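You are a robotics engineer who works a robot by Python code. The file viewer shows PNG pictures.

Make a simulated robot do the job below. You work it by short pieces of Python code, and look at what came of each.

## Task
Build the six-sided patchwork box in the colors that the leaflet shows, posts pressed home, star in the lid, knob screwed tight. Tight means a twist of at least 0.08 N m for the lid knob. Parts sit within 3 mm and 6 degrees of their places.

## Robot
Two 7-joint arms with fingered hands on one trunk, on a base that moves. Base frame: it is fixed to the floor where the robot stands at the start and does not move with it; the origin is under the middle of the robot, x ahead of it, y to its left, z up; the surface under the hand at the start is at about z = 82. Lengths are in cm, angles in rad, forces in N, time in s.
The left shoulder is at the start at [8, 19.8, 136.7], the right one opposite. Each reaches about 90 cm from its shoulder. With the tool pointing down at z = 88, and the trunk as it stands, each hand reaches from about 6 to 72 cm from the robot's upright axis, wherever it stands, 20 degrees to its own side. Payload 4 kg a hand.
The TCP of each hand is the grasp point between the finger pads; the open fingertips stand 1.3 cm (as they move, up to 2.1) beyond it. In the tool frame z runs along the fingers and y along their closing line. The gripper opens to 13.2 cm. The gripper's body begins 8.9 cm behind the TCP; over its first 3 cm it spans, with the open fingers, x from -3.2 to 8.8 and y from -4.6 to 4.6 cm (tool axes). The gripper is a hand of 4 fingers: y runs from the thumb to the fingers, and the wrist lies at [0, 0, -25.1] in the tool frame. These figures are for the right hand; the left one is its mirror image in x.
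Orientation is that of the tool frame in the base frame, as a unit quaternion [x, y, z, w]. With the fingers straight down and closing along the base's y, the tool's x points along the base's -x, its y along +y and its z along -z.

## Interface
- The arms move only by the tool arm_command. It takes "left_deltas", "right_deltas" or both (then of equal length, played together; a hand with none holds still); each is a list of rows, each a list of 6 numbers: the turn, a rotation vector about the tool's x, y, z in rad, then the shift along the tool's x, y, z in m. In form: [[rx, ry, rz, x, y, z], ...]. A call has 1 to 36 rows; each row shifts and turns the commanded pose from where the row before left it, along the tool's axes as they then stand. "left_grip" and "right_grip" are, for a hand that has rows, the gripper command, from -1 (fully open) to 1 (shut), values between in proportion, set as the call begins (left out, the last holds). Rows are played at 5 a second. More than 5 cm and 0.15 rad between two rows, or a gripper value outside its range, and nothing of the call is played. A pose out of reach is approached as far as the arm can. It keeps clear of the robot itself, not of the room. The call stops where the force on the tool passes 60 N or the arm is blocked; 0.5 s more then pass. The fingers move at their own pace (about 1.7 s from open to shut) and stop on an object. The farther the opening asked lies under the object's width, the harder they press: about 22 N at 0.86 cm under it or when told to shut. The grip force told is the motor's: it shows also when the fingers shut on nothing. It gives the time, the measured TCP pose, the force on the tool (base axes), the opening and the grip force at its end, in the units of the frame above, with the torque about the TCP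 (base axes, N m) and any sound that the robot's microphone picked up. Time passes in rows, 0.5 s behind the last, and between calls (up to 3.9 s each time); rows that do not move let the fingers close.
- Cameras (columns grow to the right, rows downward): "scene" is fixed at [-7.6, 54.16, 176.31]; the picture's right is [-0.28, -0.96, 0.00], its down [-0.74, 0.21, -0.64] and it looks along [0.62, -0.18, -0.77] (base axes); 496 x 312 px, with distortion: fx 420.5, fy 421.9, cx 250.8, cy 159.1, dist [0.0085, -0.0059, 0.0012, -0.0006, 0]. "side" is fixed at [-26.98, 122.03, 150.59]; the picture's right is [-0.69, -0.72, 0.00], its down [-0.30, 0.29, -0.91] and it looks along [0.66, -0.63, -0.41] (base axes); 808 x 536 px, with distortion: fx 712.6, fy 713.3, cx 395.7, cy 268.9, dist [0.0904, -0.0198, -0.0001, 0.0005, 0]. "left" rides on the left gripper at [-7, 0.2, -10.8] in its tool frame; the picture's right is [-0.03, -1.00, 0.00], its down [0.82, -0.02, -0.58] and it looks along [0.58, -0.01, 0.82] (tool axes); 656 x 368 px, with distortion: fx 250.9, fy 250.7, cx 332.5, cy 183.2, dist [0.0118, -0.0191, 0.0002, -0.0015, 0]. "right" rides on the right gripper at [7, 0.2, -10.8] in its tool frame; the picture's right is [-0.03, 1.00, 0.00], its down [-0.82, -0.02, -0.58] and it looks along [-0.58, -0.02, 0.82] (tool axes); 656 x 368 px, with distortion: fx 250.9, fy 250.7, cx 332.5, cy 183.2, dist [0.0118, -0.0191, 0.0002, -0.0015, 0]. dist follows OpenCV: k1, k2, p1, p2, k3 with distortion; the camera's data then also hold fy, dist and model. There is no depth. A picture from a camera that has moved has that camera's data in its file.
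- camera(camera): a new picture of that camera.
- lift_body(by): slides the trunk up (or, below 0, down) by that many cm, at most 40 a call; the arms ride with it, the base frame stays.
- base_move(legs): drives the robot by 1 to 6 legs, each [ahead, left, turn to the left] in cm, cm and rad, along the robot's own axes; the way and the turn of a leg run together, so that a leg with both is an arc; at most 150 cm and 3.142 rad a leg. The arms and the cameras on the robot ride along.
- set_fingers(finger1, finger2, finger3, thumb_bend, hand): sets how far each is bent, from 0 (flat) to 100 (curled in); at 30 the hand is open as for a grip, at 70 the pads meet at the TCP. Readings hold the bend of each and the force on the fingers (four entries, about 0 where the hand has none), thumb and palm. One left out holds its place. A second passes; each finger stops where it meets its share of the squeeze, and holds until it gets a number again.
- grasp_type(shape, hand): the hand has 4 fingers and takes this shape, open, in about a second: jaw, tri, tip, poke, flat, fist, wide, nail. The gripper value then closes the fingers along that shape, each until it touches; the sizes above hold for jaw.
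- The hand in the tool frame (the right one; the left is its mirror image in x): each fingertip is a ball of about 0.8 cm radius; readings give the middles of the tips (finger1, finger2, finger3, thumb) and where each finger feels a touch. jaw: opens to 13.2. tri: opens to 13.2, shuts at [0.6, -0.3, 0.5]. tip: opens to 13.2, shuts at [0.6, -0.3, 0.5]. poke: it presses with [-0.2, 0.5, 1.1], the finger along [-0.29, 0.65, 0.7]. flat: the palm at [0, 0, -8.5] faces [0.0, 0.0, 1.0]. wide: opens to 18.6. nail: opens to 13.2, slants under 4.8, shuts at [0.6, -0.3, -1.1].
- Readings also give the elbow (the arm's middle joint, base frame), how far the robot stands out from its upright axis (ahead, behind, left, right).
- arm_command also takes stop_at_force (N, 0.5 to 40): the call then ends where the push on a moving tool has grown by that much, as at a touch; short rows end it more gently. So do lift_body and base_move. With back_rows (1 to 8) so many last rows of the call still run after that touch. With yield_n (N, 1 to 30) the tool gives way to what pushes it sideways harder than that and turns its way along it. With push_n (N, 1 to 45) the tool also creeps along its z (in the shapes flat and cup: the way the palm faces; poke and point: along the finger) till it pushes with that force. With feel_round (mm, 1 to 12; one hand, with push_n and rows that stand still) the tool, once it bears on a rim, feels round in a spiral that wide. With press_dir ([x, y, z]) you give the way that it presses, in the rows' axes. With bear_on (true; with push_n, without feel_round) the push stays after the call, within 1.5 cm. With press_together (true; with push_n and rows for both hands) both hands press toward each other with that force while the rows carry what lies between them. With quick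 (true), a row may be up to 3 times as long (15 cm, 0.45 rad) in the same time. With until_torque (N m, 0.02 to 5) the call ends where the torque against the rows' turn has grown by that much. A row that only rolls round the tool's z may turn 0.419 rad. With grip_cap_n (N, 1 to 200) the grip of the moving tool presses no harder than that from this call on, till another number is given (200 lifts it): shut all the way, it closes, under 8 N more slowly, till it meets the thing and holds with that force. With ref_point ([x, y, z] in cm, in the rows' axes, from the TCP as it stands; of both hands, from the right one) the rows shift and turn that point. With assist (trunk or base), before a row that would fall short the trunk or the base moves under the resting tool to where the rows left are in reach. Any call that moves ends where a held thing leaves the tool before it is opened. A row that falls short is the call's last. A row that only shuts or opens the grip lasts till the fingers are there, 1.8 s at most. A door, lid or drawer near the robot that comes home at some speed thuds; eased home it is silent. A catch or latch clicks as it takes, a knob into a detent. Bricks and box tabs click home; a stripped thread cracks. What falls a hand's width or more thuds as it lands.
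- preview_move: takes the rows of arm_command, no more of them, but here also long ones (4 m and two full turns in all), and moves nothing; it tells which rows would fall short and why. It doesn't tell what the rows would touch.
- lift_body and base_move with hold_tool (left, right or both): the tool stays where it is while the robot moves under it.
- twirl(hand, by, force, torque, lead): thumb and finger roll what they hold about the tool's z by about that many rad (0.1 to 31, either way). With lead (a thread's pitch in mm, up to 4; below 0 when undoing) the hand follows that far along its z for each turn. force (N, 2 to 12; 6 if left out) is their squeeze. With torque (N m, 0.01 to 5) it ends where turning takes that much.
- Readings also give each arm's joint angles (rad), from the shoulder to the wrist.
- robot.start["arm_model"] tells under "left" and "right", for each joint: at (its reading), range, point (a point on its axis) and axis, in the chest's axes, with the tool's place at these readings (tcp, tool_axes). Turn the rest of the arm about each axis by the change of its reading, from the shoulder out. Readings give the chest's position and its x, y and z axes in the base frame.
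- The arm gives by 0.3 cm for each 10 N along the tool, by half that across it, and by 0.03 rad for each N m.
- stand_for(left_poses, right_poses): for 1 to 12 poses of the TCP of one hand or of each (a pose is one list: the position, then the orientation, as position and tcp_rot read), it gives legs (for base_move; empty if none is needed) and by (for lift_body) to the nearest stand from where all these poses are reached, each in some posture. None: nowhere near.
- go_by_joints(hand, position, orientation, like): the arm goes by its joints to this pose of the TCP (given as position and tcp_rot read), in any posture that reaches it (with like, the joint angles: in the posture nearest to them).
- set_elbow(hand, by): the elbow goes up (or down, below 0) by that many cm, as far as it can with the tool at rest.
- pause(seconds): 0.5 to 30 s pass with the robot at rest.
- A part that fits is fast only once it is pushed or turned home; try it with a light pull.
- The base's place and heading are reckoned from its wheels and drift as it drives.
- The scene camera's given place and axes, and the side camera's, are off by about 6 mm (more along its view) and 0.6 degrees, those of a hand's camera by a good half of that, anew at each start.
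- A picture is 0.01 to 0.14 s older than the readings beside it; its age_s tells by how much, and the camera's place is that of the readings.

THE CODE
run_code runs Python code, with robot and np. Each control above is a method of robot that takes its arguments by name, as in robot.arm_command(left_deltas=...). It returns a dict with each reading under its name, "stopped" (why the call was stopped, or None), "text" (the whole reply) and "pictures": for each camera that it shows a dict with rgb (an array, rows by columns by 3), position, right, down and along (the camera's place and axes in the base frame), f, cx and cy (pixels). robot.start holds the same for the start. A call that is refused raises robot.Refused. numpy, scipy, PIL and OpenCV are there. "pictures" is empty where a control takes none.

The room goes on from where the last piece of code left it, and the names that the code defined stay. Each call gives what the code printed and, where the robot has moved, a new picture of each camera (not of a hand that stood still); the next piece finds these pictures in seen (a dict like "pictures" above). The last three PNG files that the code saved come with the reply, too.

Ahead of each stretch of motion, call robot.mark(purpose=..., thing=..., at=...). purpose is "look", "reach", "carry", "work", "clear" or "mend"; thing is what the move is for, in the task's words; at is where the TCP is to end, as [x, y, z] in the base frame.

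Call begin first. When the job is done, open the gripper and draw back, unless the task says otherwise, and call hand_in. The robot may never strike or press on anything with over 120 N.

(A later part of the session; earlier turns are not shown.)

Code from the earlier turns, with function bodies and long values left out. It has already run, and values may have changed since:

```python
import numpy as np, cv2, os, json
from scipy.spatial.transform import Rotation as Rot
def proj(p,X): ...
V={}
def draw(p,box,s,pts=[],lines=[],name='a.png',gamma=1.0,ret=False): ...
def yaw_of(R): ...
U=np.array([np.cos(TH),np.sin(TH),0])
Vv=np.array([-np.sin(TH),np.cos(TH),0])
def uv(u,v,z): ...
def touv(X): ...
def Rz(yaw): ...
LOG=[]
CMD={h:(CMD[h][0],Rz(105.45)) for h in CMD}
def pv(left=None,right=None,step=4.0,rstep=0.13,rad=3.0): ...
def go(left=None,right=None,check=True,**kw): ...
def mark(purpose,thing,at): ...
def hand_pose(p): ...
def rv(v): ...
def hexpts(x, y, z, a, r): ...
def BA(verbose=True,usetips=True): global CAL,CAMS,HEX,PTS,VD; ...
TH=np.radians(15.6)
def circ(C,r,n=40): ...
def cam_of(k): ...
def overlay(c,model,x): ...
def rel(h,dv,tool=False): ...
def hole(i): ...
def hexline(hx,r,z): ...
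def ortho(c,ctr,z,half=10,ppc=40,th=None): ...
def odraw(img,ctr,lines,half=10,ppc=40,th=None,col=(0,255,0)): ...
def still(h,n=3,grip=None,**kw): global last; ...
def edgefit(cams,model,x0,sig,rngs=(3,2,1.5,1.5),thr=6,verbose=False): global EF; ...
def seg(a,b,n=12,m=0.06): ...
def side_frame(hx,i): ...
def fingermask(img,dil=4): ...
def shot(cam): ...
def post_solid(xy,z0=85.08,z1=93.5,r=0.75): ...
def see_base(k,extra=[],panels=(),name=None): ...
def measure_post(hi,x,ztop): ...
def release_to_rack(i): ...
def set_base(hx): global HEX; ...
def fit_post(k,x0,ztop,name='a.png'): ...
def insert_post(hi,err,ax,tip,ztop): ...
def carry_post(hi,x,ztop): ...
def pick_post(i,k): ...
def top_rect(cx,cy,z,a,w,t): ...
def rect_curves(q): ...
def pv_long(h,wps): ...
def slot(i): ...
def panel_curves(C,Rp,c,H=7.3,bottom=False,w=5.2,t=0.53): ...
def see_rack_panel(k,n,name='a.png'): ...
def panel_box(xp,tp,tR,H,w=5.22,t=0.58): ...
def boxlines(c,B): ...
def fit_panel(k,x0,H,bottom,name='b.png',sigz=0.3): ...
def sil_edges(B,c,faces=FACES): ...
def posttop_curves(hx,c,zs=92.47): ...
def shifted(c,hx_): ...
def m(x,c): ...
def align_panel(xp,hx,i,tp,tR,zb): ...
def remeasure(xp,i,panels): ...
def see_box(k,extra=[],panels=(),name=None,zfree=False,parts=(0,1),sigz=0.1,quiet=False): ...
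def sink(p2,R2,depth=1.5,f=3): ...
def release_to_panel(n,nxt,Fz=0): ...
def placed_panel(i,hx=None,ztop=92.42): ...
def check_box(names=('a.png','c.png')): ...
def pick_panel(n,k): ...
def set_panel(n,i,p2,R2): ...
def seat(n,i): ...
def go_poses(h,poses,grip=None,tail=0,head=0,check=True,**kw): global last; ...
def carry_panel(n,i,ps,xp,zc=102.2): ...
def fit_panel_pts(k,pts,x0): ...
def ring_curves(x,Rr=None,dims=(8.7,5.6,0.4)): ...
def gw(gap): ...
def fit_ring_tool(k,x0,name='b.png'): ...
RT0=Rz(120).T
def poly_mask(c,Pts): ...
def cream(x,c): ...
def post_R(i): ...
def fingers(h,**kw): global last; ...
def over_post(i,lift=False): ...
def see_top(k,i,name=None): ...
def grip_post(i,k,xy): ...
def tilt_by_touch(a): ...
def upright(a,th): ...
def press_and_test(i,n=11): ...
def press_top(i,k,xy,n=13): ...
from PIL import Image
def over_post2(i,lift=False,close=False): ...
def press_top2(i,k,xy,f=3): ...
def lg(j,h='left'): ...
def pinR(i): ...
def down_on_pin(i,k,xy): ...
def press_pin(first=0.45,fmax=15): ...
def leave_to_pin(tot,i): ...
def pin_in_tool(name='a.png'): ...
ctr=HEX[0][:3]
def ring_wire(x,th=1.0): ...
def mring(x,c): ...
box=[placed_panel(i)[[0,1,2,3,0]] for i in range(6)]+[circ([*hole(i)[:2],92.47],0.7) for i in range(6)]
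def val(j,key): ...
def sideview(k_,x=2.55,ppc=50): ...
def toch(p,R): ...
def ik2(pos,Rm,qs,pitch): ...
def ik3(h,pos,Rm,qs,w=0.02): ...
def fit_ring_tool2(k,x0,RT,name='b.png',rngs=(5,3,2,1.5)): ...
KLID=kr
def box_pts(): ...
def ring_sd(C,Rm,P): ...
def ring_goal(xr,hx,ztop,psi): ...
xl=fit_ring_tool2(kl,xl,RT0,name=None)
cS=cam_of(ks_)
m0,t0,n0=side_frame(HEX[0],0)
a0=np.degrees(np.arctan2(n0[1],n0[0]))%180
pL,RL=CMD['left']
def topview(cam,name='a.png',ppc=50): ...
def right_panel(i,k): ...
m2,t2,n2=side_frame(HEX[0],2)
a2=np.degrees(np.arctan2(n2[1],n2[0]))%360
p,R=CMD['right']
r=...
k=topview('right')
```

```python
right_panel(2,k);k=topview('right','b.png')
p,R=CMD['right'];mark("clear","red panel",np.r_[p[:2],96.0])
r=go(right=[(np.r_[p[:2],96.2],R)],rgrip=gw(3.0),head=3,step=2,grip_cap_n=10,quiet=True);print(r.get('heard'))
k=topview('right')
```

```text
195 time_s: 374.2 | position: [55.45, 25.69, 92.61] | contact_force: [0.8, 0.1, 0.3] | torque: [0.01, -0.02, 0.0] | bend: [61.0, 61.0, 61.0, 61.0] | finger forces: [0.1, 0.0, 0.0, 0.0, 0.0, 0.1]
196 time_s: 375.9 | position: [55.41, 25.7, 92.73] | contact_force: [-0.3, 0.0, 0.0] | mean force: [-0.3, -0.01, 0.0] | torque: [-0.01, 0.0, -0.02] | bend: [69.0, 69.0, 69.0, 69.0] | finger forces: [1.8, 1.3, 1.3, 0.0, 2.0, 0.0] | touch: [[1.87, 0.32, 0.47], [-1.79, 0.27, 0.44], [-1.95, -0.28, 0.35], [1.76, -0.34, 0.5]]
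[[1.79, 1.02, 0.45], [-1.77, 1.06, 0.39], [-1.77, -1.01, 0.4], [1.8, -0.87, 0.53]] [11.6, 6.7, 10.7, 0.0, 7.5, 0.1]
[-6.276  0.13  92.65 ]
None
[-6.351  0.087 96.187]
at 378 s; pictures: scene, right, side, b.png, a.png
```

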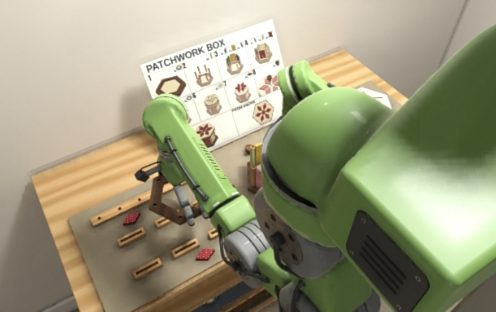

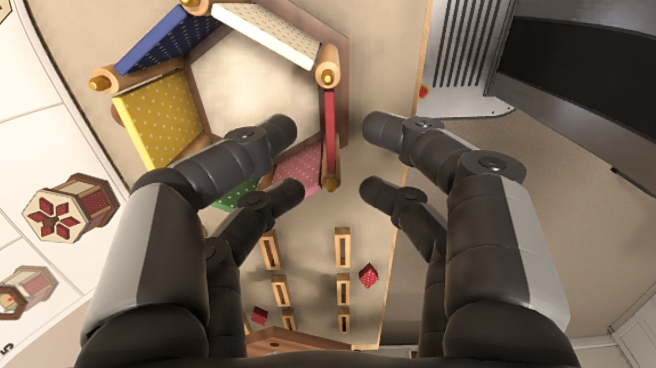

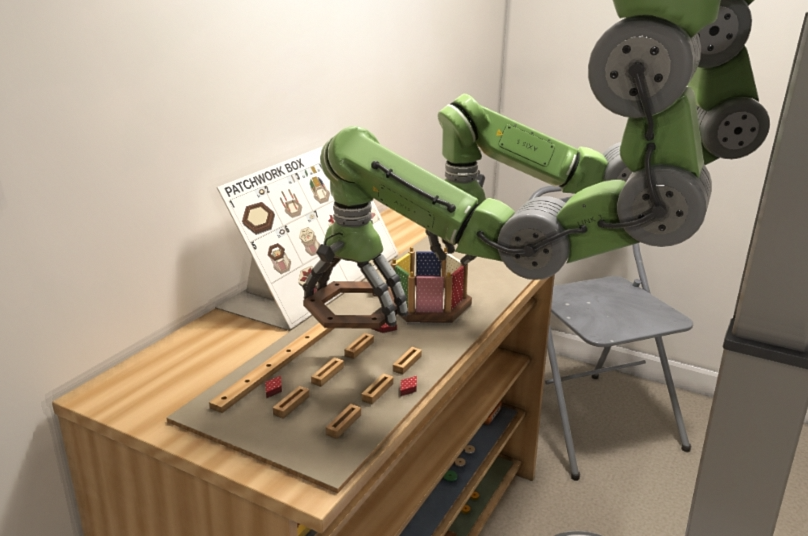

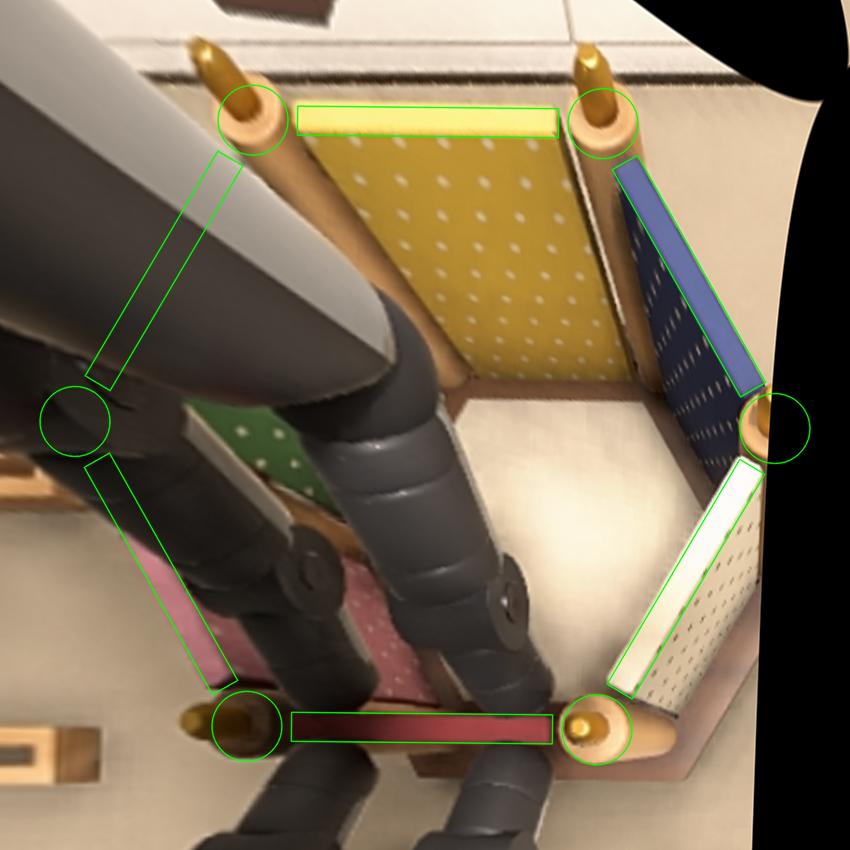

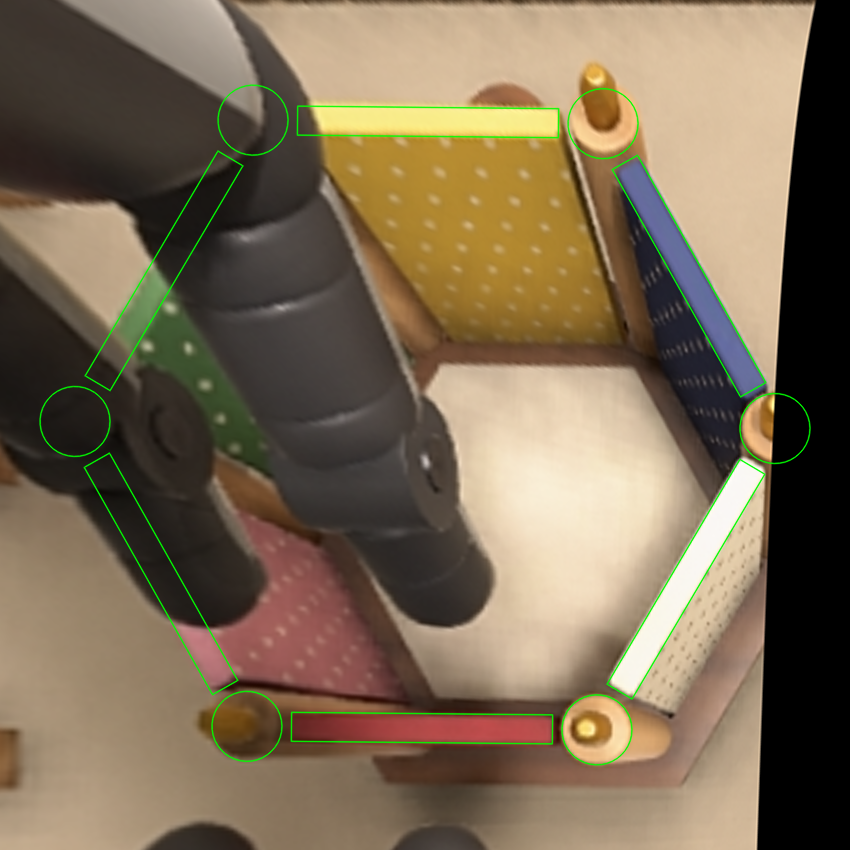

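```python
cl=cam_of(KLID)
lc=np.array([81.4,-10.8,84.7])
ims=[ortho(cl,lc,z,half=10,ppc=40) for z in(84.7,)]+[ortho(CAMS['R0'],lc,84.7,half=10,ppc=40)]
Image.fromarray(np.hstack(ims)).save('a.png')
draw(cl,(300,100,480,250),7,name='b.png',gamma=1.3)
q=proj(cS,lc)[0];ks_=shot('side');cS=cam_of(ks_)
ims=[draw(cam_of(k_),(q[0]-45,q[1]-25,q[0]+45,q[1]+25),12,ret=True,gamma=1.3) for k_ in ('side191','SD0') if k_ in V]
Image.fromarray(np.vstack(ims)).save('c.png')
```

```text
at 378 s; pictures: a.png, b.png, c.png
```

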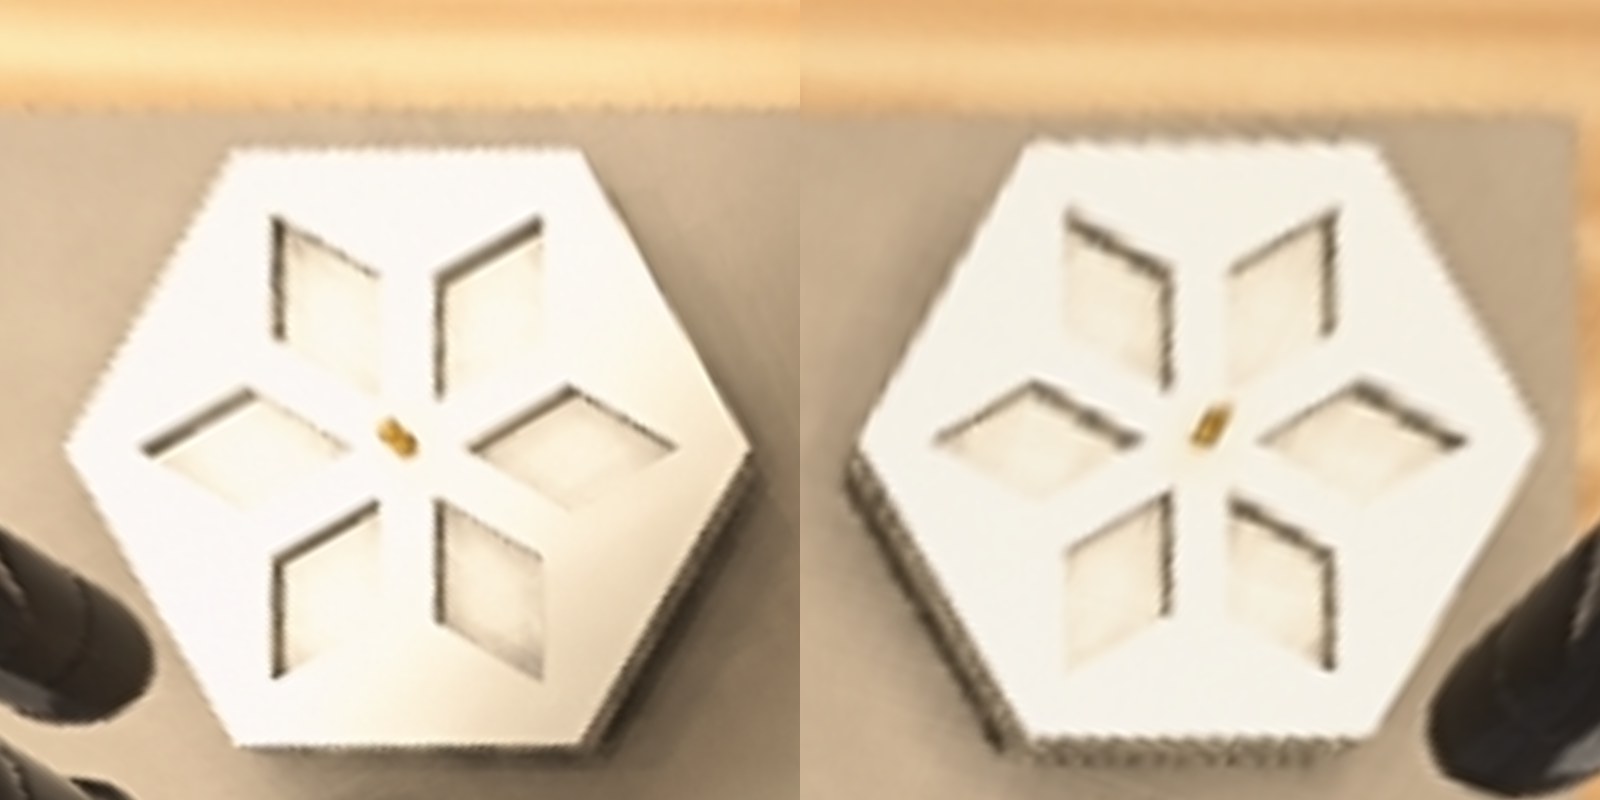

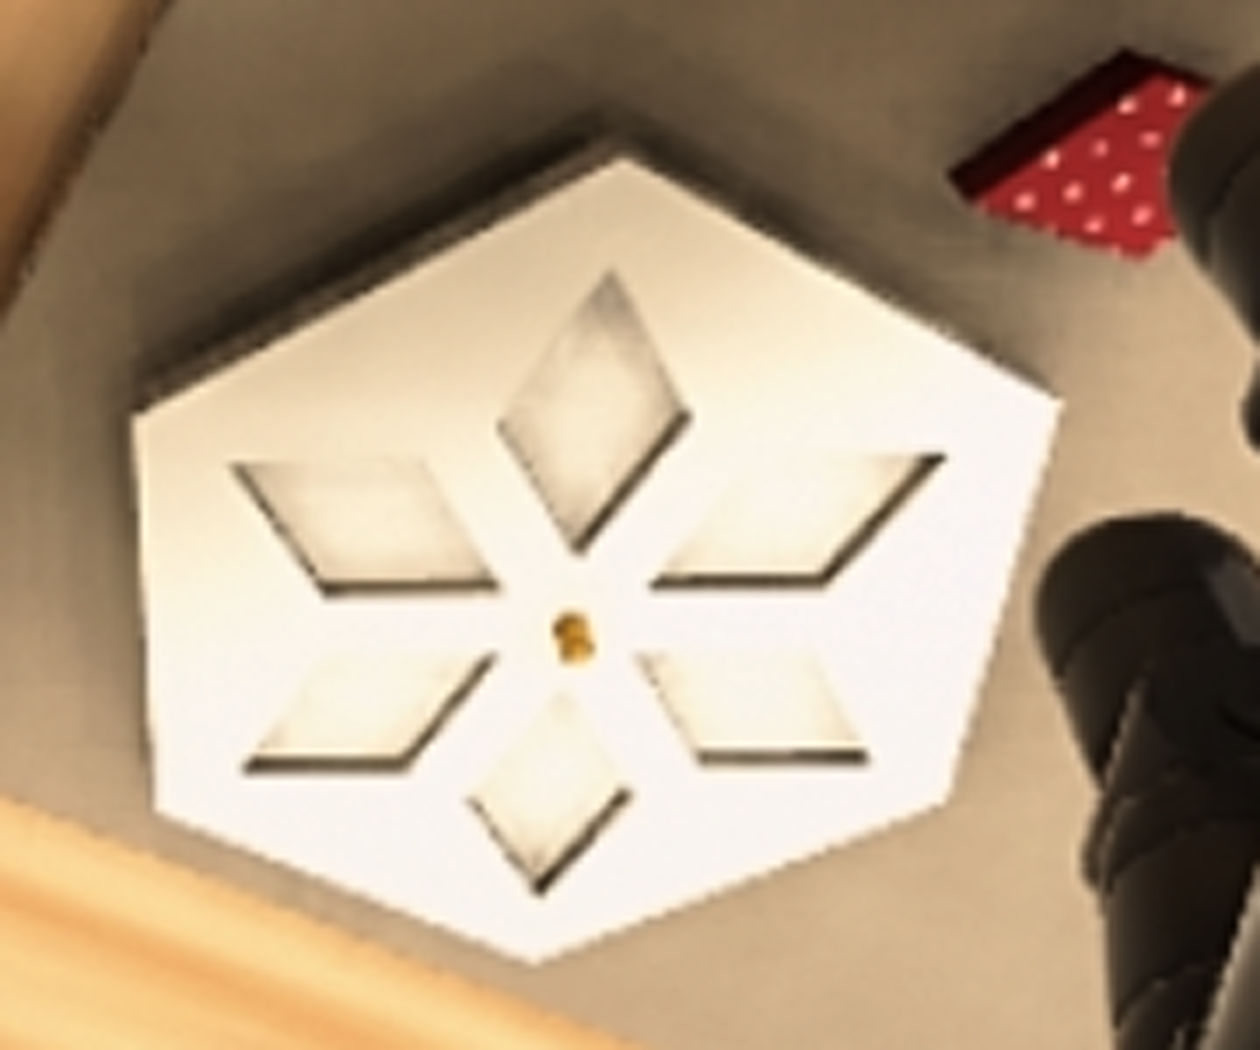

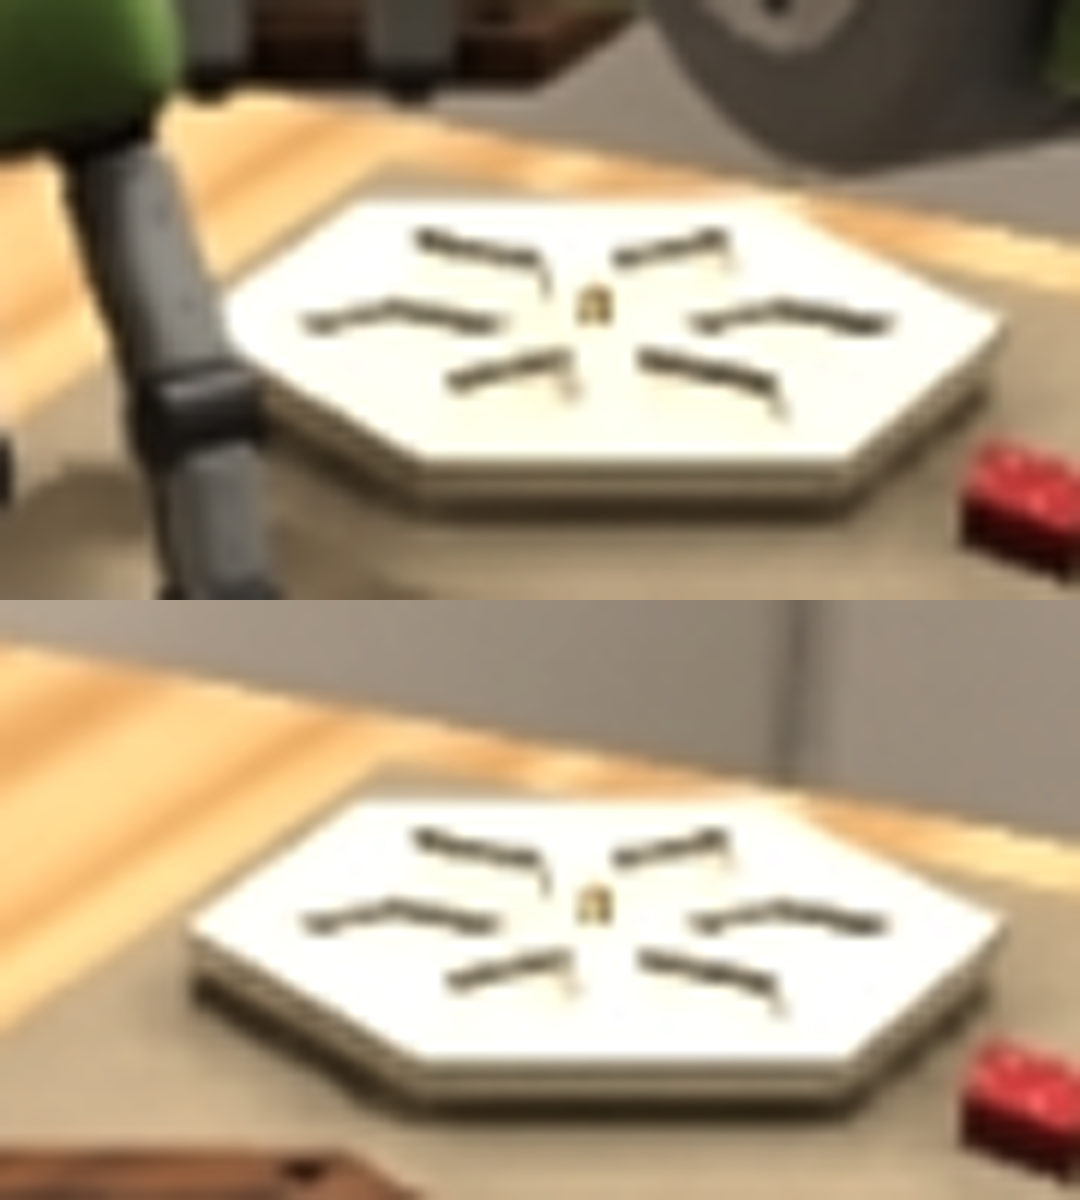

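```python
def lidhex(x,c):
    q=hexpts(*x[:5]);return [seg(q[i],q[(i+1)%6],20) for i in range(6)]
l0=lc-1.2*U-0.22*Vv
cl['mask']=fingermask(cl['rgb'])
xlid=edgefit([cl,cS],lidhex,[l0[0],l0[1],84.7,TH,8.574],[.5,.5,.5,.05,.03],rngs=(3,2,1.5),verbose=True);print(np.degrees(xlid[3]),touv(xlid[:3]),EF['sd'])
gp,gR=ring_goal(xl,HEX[0],95.3,195)
mark("carry","ring",gp-[0,0,1.7])
p,R=CMD['right'];RL_=Rz(np.degrees(xlid[3])+120)
print(pv([(np.r_[gp[:2],95.6],gR),(gp,gR)],[(np.r_[66,6,97.5],Rz(165)),(np.r_[xlid[:2],91],RL_)],3.0,0.13,3))
```

```text
fit [ 80.092 -11.674  85.266   0.273   8.391] n 211 med res px 0.16
15.651070988925298 [  7.419 -42.407  85.266] [0.016 0.026 0.037 0.003 0.014]
(17, 'every row is in reach\nleft fingertips at the last pose, as now bent (base frame): [[53.0, 26.7, 94.4], [53.9, 23.2, 94.5], [69.6, 27.4, 94.6], [68.6, 30.9, 94.7]]\nright fingertips at the last pose, as now bent (base frame): [[77.4, -11.2, 91.0], [79.9, -8.6, 90.9], [83.2, -11.8, 91.0], [80.7, -14.4, 91.0]]')
at 378 s; pictures: scene, side
```

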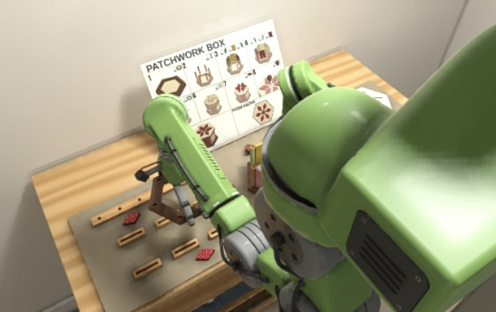

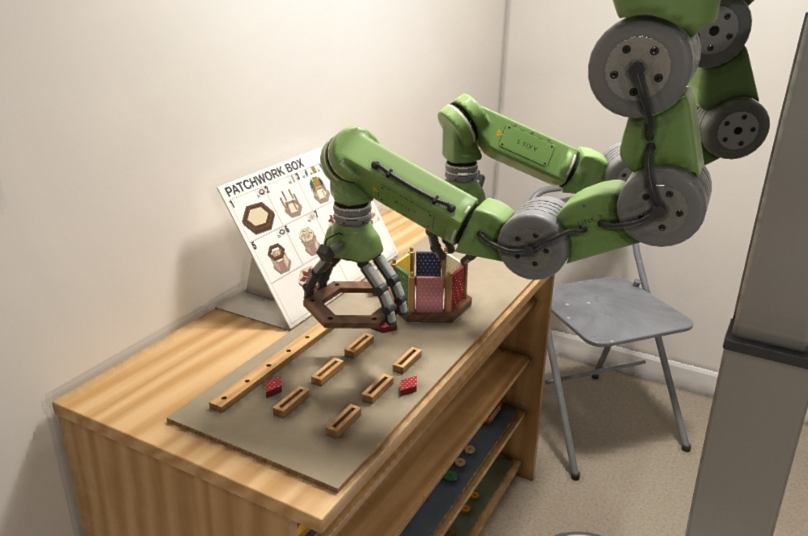

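```python
r=go(left=[(np.r_[gp[:2],95.6],gR),(gp,gR)],right=[(np.r_[66,6,97.5],Rz(165)),(np.r_[xlid[:2],91],RL_)],rgrip=gw(17.4),step=3.0,rad=1.0,tail=2,grip_cap_n=10);print(r.get('heard'))
def ring_vs_box(h,xr,name='a.png'):
    k=shot(h);xr=fit_ring_tool2(k,xr,RT0,name=None)
    c=cam_of(k);tp,tR=hand_pose(V[k])
    Cw=tp+tR@xr[:3];Rw=tR@rv(xr[3:6])@RT0
    inner=Cw+(hexpts(0,0,0,0,5.5))@Rw.T;inner2=inner-[0,0,1.0]
    mk=poly_mask(c,inner)&poly_mask(c,inner2)
    c['mask']=(1-cv2.erode(mk,np.ones((5,5),np.uint8)))
    xb=edgefit([c],cream,[*HEX[0][:2],HEX[0][3],0],[.3,.3,.03,.05],rngs=(4,2,1.5),verbose=True)
    ry=np.degrees(np.arctan2(Rw[1,0],Rw[0,0]))%60
    print('ring',Cw,'base-ring',xb[:2]-Cw[:2],'model-ring',HEX[0][:2]-Cw[:2],'yaw base %.2f ring %.2f'%(np.degrees(xb[2]),ry),'tilt',np.degrees(Rw[:2,2]))
    L=[proj(c,circ([*q[:2],z],rr)) for q in hexpts(xb[0],xb[1],0,xb[2],7.0) for z,rr in[(92.47,0.7),(93.5,0.2)]]
    draw(c,(150,0,520,280),4,EF['pts'][0],overlay(c,cream,xb)+L,name=name,gamma=0.8)
    return xr,xb,Cw,Rw,k
xl,xb,Cw,Rw,k=ring_vs_box('left',xl)
```

```text
left rows 17 cmd [61.34  27.132 94.579] est-cmd [ 0.043 -0.099  0.075] yaw 194.80 tilt [ 0.773 -0.861]
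right rows 17 cmd [ 80.092 -11.674  91.   ] est-cmd [0.24  0.148 0.411] yaw 136.25 tilt [ 0.196 -0.179]
t=383.1 stopped=None
 left pos [61.23, 27.04, 94.59] F [0.4, -0.3, -0.6] T [-0.01, -0.03, -0.01] gap 14.83 gf 9.6 ff [12.1, 6.4, 10.8, 0.0, 7.8, 0.0]
 right pos [80.35, -11.46, 91.4] F [0.9, 0.1, 0.8] T [0.01, 0.01, -0.02] gap 17.31 gf 0.1 ff [0.1, 0.0, 0.0, 0.1, 0.0, 0.0]
  left_mean force: [-0.43, 0.16, -0.52]
  left_touch: [[-1.81, 7.39, -0.61], [1.71, 7.35, -0.52], [1.81, -7.52, -0.52], [-1.86, -7.56, -0.56]]
  right_mean force: [-0.1, 0.24, -0.13]
  left joints allow a turn about the tool's z of: [2.793, -3.665]
  right joints allow a turn about the tool's z of: [3.142, -2.967]
None
ring in tool [ 0.034 -0.064 -0.693] [-0.344 -0.228  0.147] n 266 med 0.26
fit [61.36  27.23   0.257  0.041] n 78 med res px 0.05
ring [61.445 27.026 95.348] base-ring [-0.085  0.204] model-ring [-0.078  0.09 ] yaw base 14.75 ring 14.64 tilt [-0.383  0.728]
at 383 s; pictures: scene, right, left, side, a.png
```

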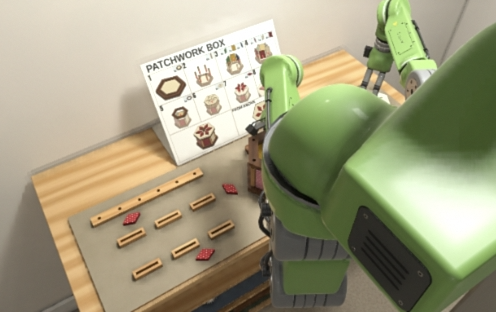

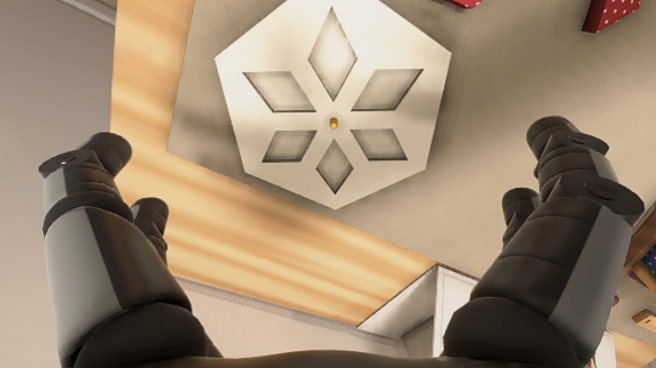

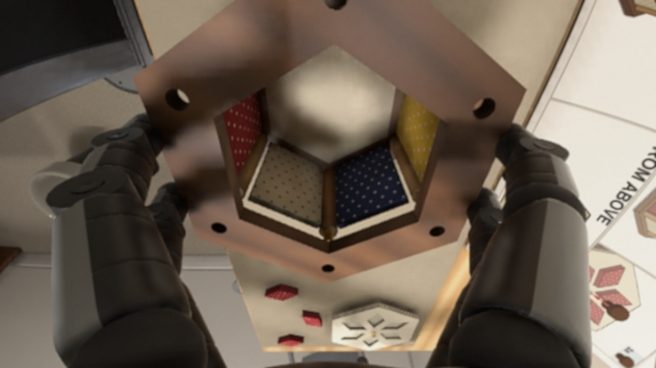

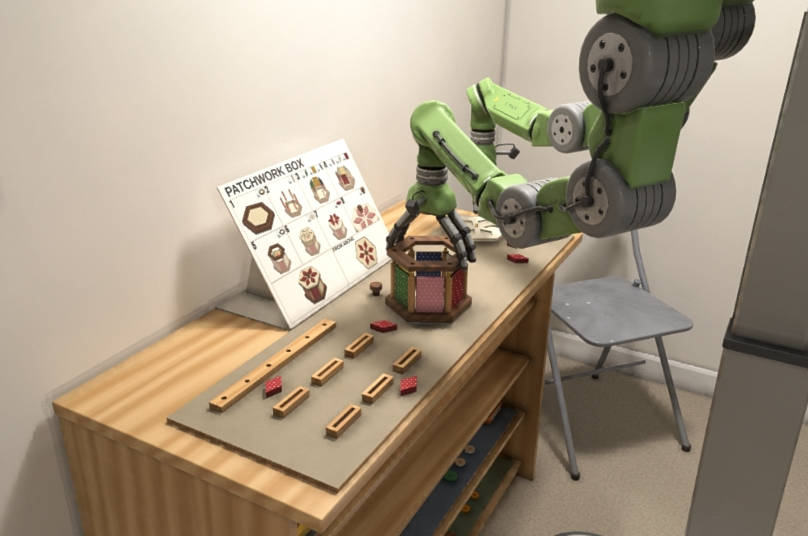

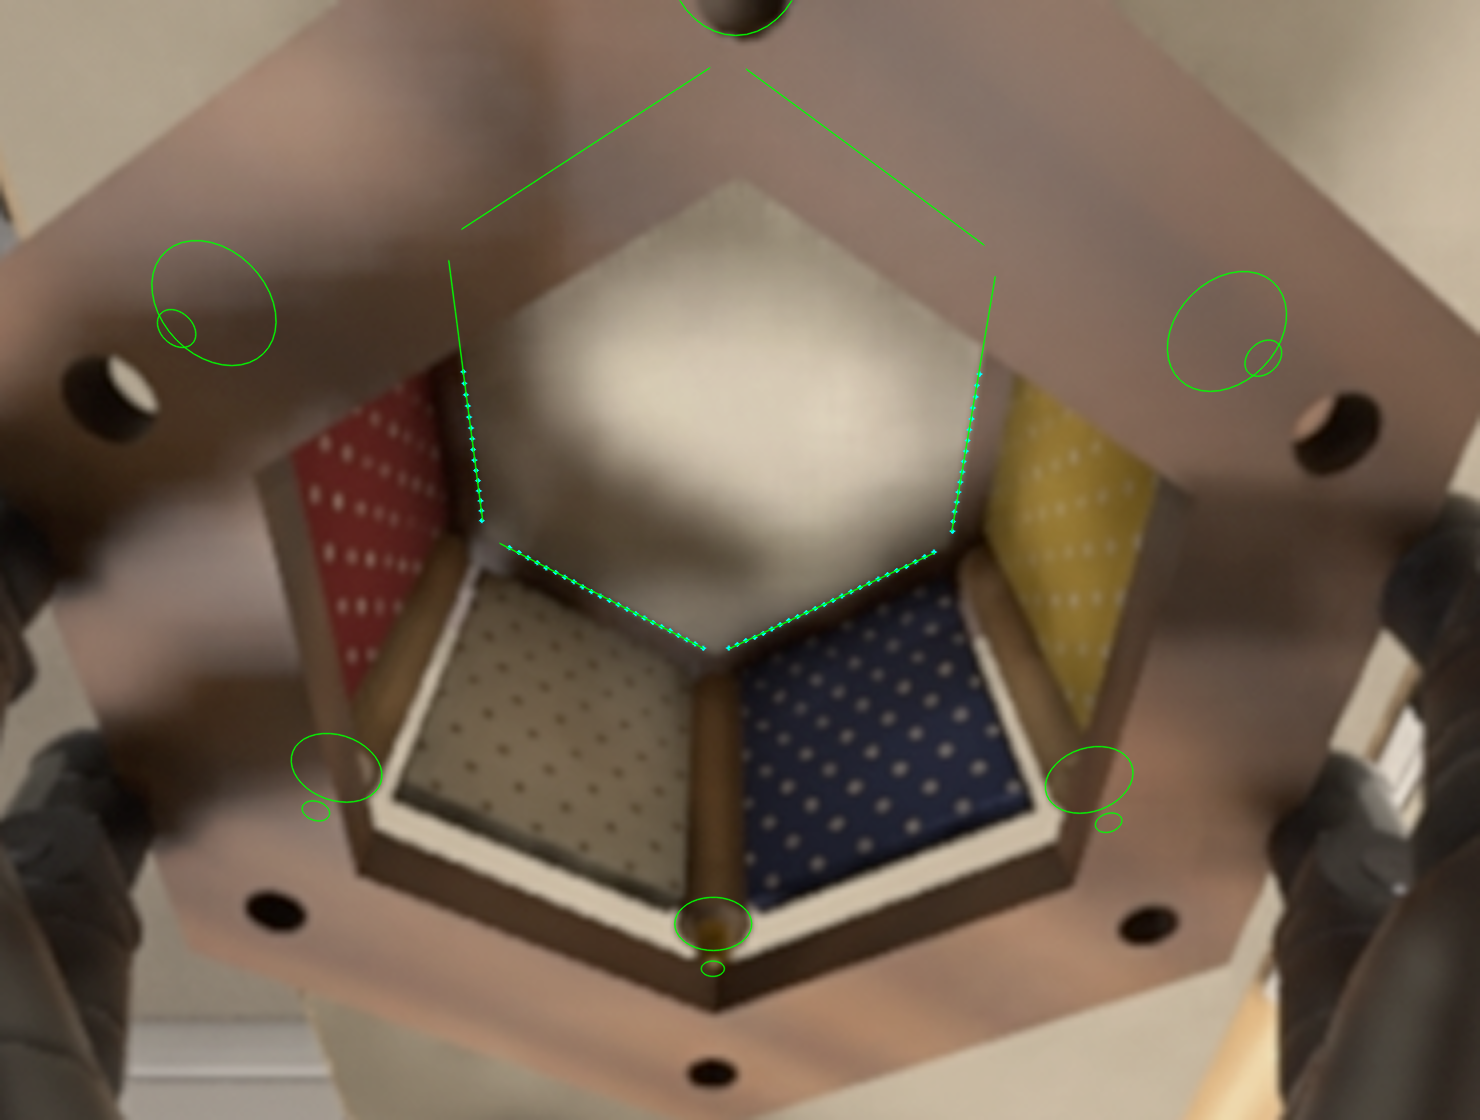

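```python
c=cam_of(k);Hh=Cw+hexpts(0,0,0,0,7.0)@Rw.T
j=np.argmin(np.linalg.norm(Hh[:,:2]-hole(4)[:2],axis=1));q=proj(c,Hh[j])[0];print(q)
L=[proj(c,circ(Hh[j],0.415)),proj(c,circ(Hh[j]-[0,0,1.0],0.415))]
L2=[proj(c,circ([*Hh[j][:2],z],rr)) for z,rr in[(93.5,0.22),(93.2,0.35)]]
a=np.vstack([draw(c,(q[0]-25,0,q[0]+25,22),20,[],l,ret=True,gamma=0.6) for l in ([],L+L2)]);Image.fromarray(a).save('a.png')
ks_=shot('side');cS=cam_of(ks_);q=proj(cS,np.r_[HEX[0][:2],93])[0]
draw(cS,(q[0]-50,q[1]-35,q[0]+50,q[1]+30),13,[],[proj(cS,l) for l in ring_wire(np.r_[Cw,Rot.from_matrix(Rw).as_rotvec()])[:2]]+[proj(cS,circ(h_,0.415)) for h_ in Hh]+[proj(cS,circ([*hole(i)[:2],92.47],0.7)) for i in range(6)],name='b.png',gamma=0.8)
```

```text
[335.737  -7.025]
at 383 s; pictures: a.png, b.png
```

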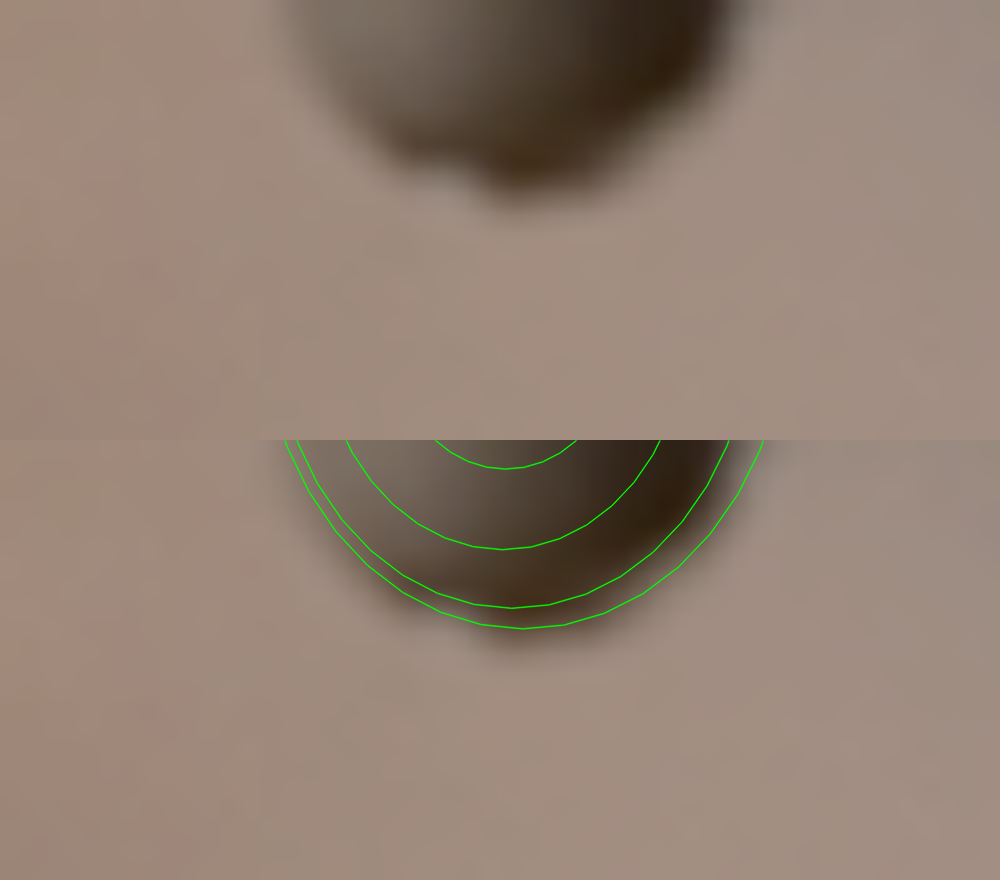

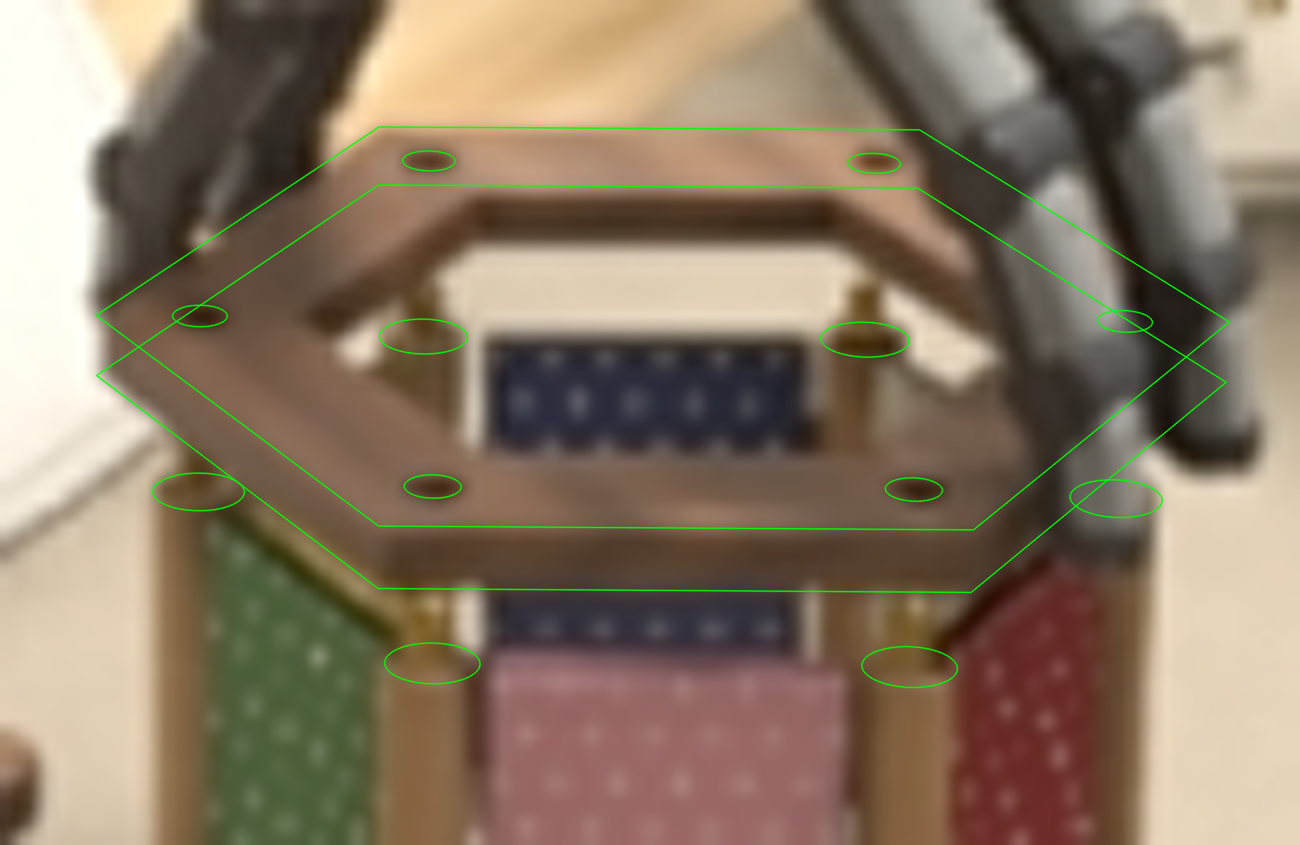

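```python
p,R=CMD['left'];tp,tR=hand_pose(V[k])
Rwant=rv([0,0,np.radians(14.9)+np.pi/3*np.round((np.arctan2(Rw[1,0],Rw[0,0])-np.radians(14.9))/(np.pi/3))])
Q=rv(0.8*Rot.from_matrix(Rwant@Rw.T).as_rotvec());print(np.degrees(Rot.from_matrix(Q).as_rotvec()))
arm=Cw-tp;p2=p+arm-Q@arm+[-0.08,0.13,0];R2=Q@R
mark("carry","ring",p2-[0,0,1.85])
r=go(left=[(p2-[0,0,0.3],R2),(p2-[0,0,95.348-94.1],R2)],step=0.3,rad=0.05,ease=False,stop_at_force=2,tail=3,quiet=True,grip_cap_n=10);lg(len(LOG)-1)
xl,xb,Cw,Rw,k=ring_vs_box('left',xl)
```

```text
[0.582 0.308 0.203]
199 time_s: 384.9 | position: [61.25, 27.22, 93.42] | contact_force: [0.7, -0.2, -1.7] | mean force: [0.01, -0.08, -0.59] | torque: [-0.01, 0.01, -0.05] | bend: [24.0, 24.0, 23.0, 20.0] | finger forces: [12.2, 6.0, 10.6, 0.1, 7.6, 0.1] | touch: [[-1.87, 7.42, -0.64], [1.81, 7.39, -0.59], [1.78, -7.5, -0.54], [-1.9, -7.55, -0.45]]
ring in tool [ 0.021 -0.068 -0.671] [-0.365 -0.33   0.081] n 261 med 0.26
fit [61.41  27.218  0.259  0.041] n 84 med res px 0.06
ring [61.419 27.263 94.077] base-ring [-0.009 -0.045] model-ring [-0.051 -0.147] yaw base 14.82 ring 15.21 tilt [ 0.214 -0.068]
at 385 s; pictures: scene, left, side, a.png
```

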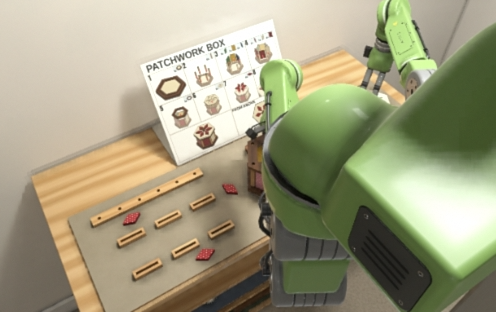

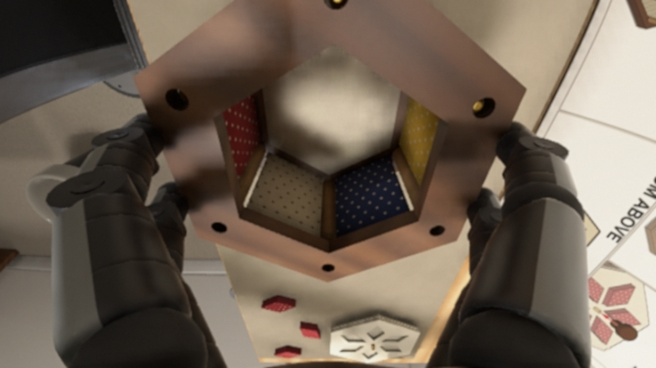

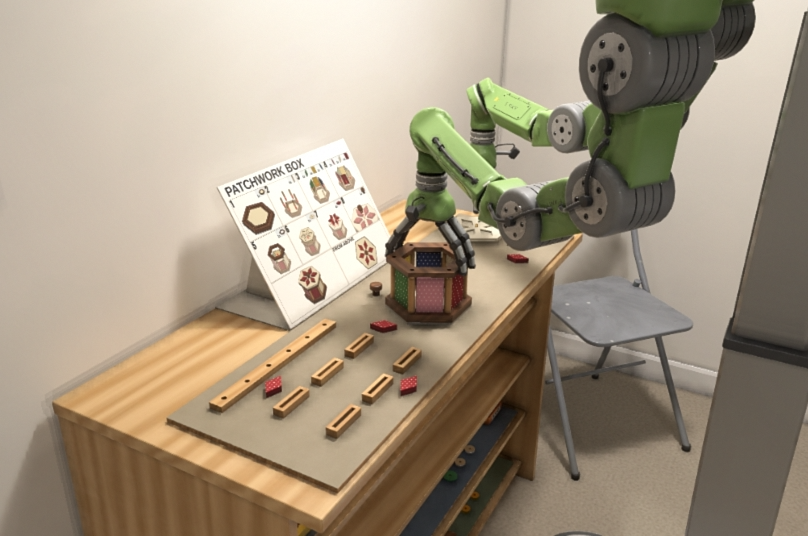

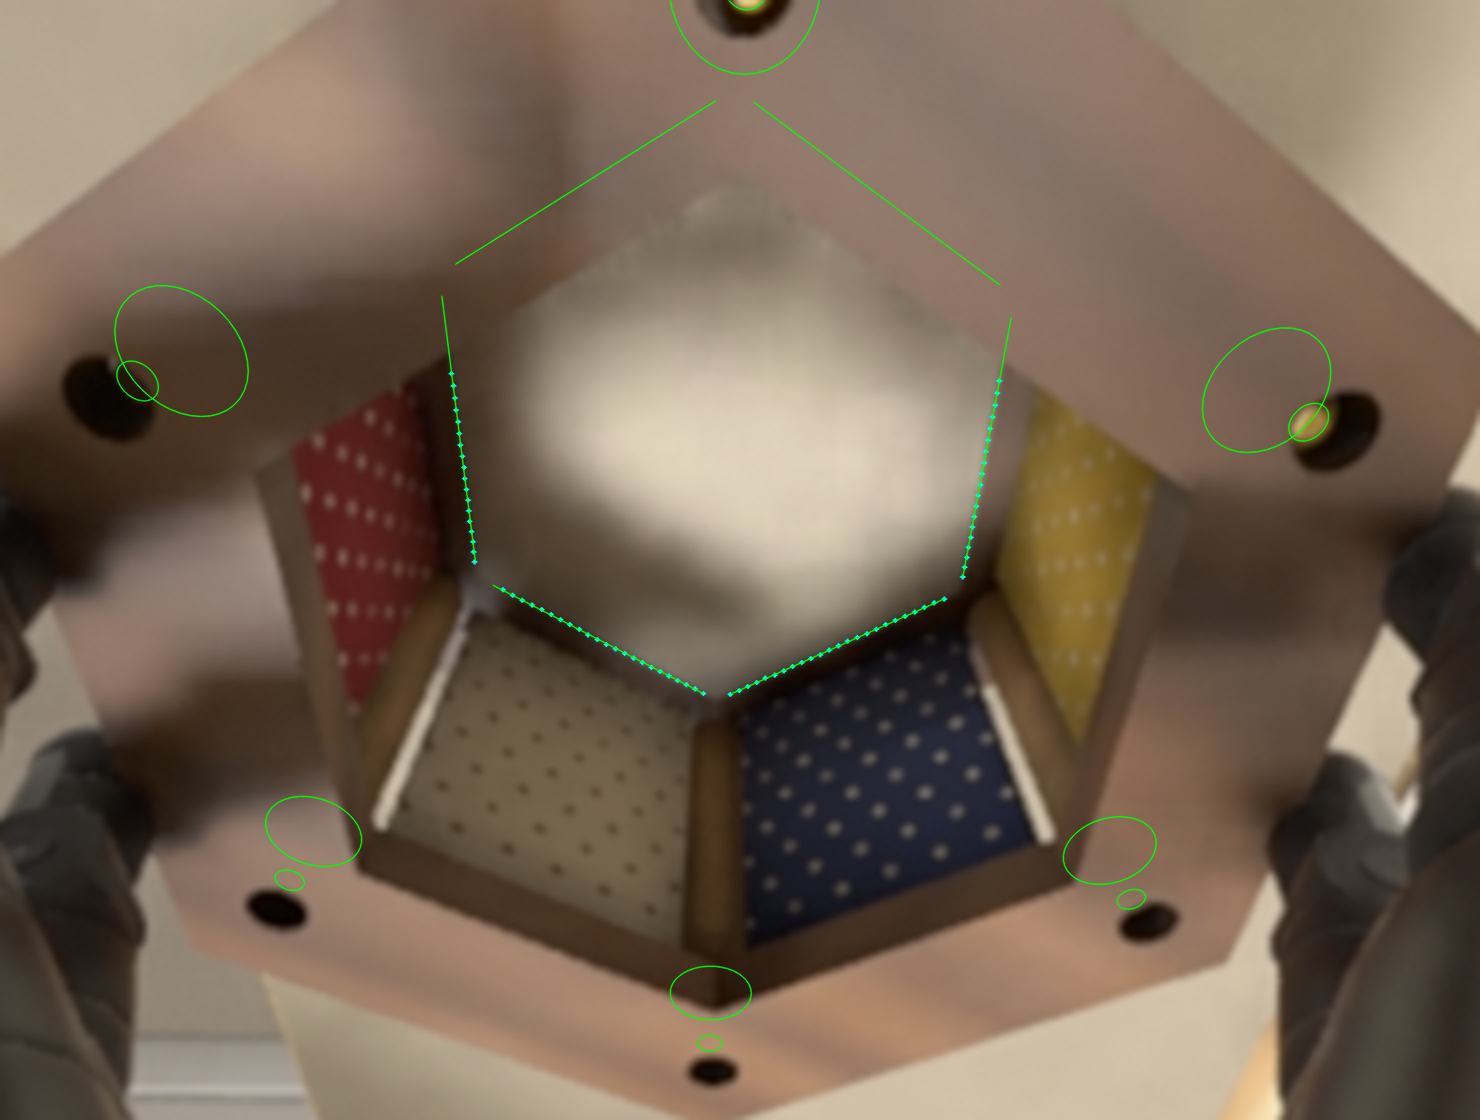

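```python
r=go(left=[rel('left',[0,-0.02,-0.62])],step=0.16,ease=False,stop_at_force=1.8,tail=3,quiet=True,grip_cap_n=10);lg(len(LOG)-1)
xl,xb,Cw,Rw,k=ring_vs_box('left',xl)
```

```text
200 time_s: 386.5 | position: [61.18, 27.2, 92.93] | contact_force: [0.2, -0.6, 0.4] | torque: [0.02, -0.02, -0.03] | bend: [24.0, 24.0, 23.0, 20.0] | finger forces: [12.1, 6.0, 10.6, 0.1, 7.7, 0.0] | touch: [[-1.85, 7.42, -0.59], [1.79, 7.45, -0.51], [1.8, -7.51, -0.43], [-1.95, -7.52, -0.47]] | heard: pop, pop, pop | stopped in row 5 (left hand): the force on the tool changed by as much as was asked; the commanded pose now lies on the row's line, as far along as the tool got
ring in tool [ 0.019 -0.068 -0.671] [-0.334 -0.41   0.09 ] n 267 med 0.23
fit [61.354 27.19   0.261  0.039] n 83 med res px 0.07
ring [61.317 27.139 93.643] base-ring [0.037 0.051] model-ring [ 0.05  -0.024] yaw base 14.93 ring 15.30 tilt [ 0.207 -0.194]
at 386 s; pictures: scene, left, side, a.png
```

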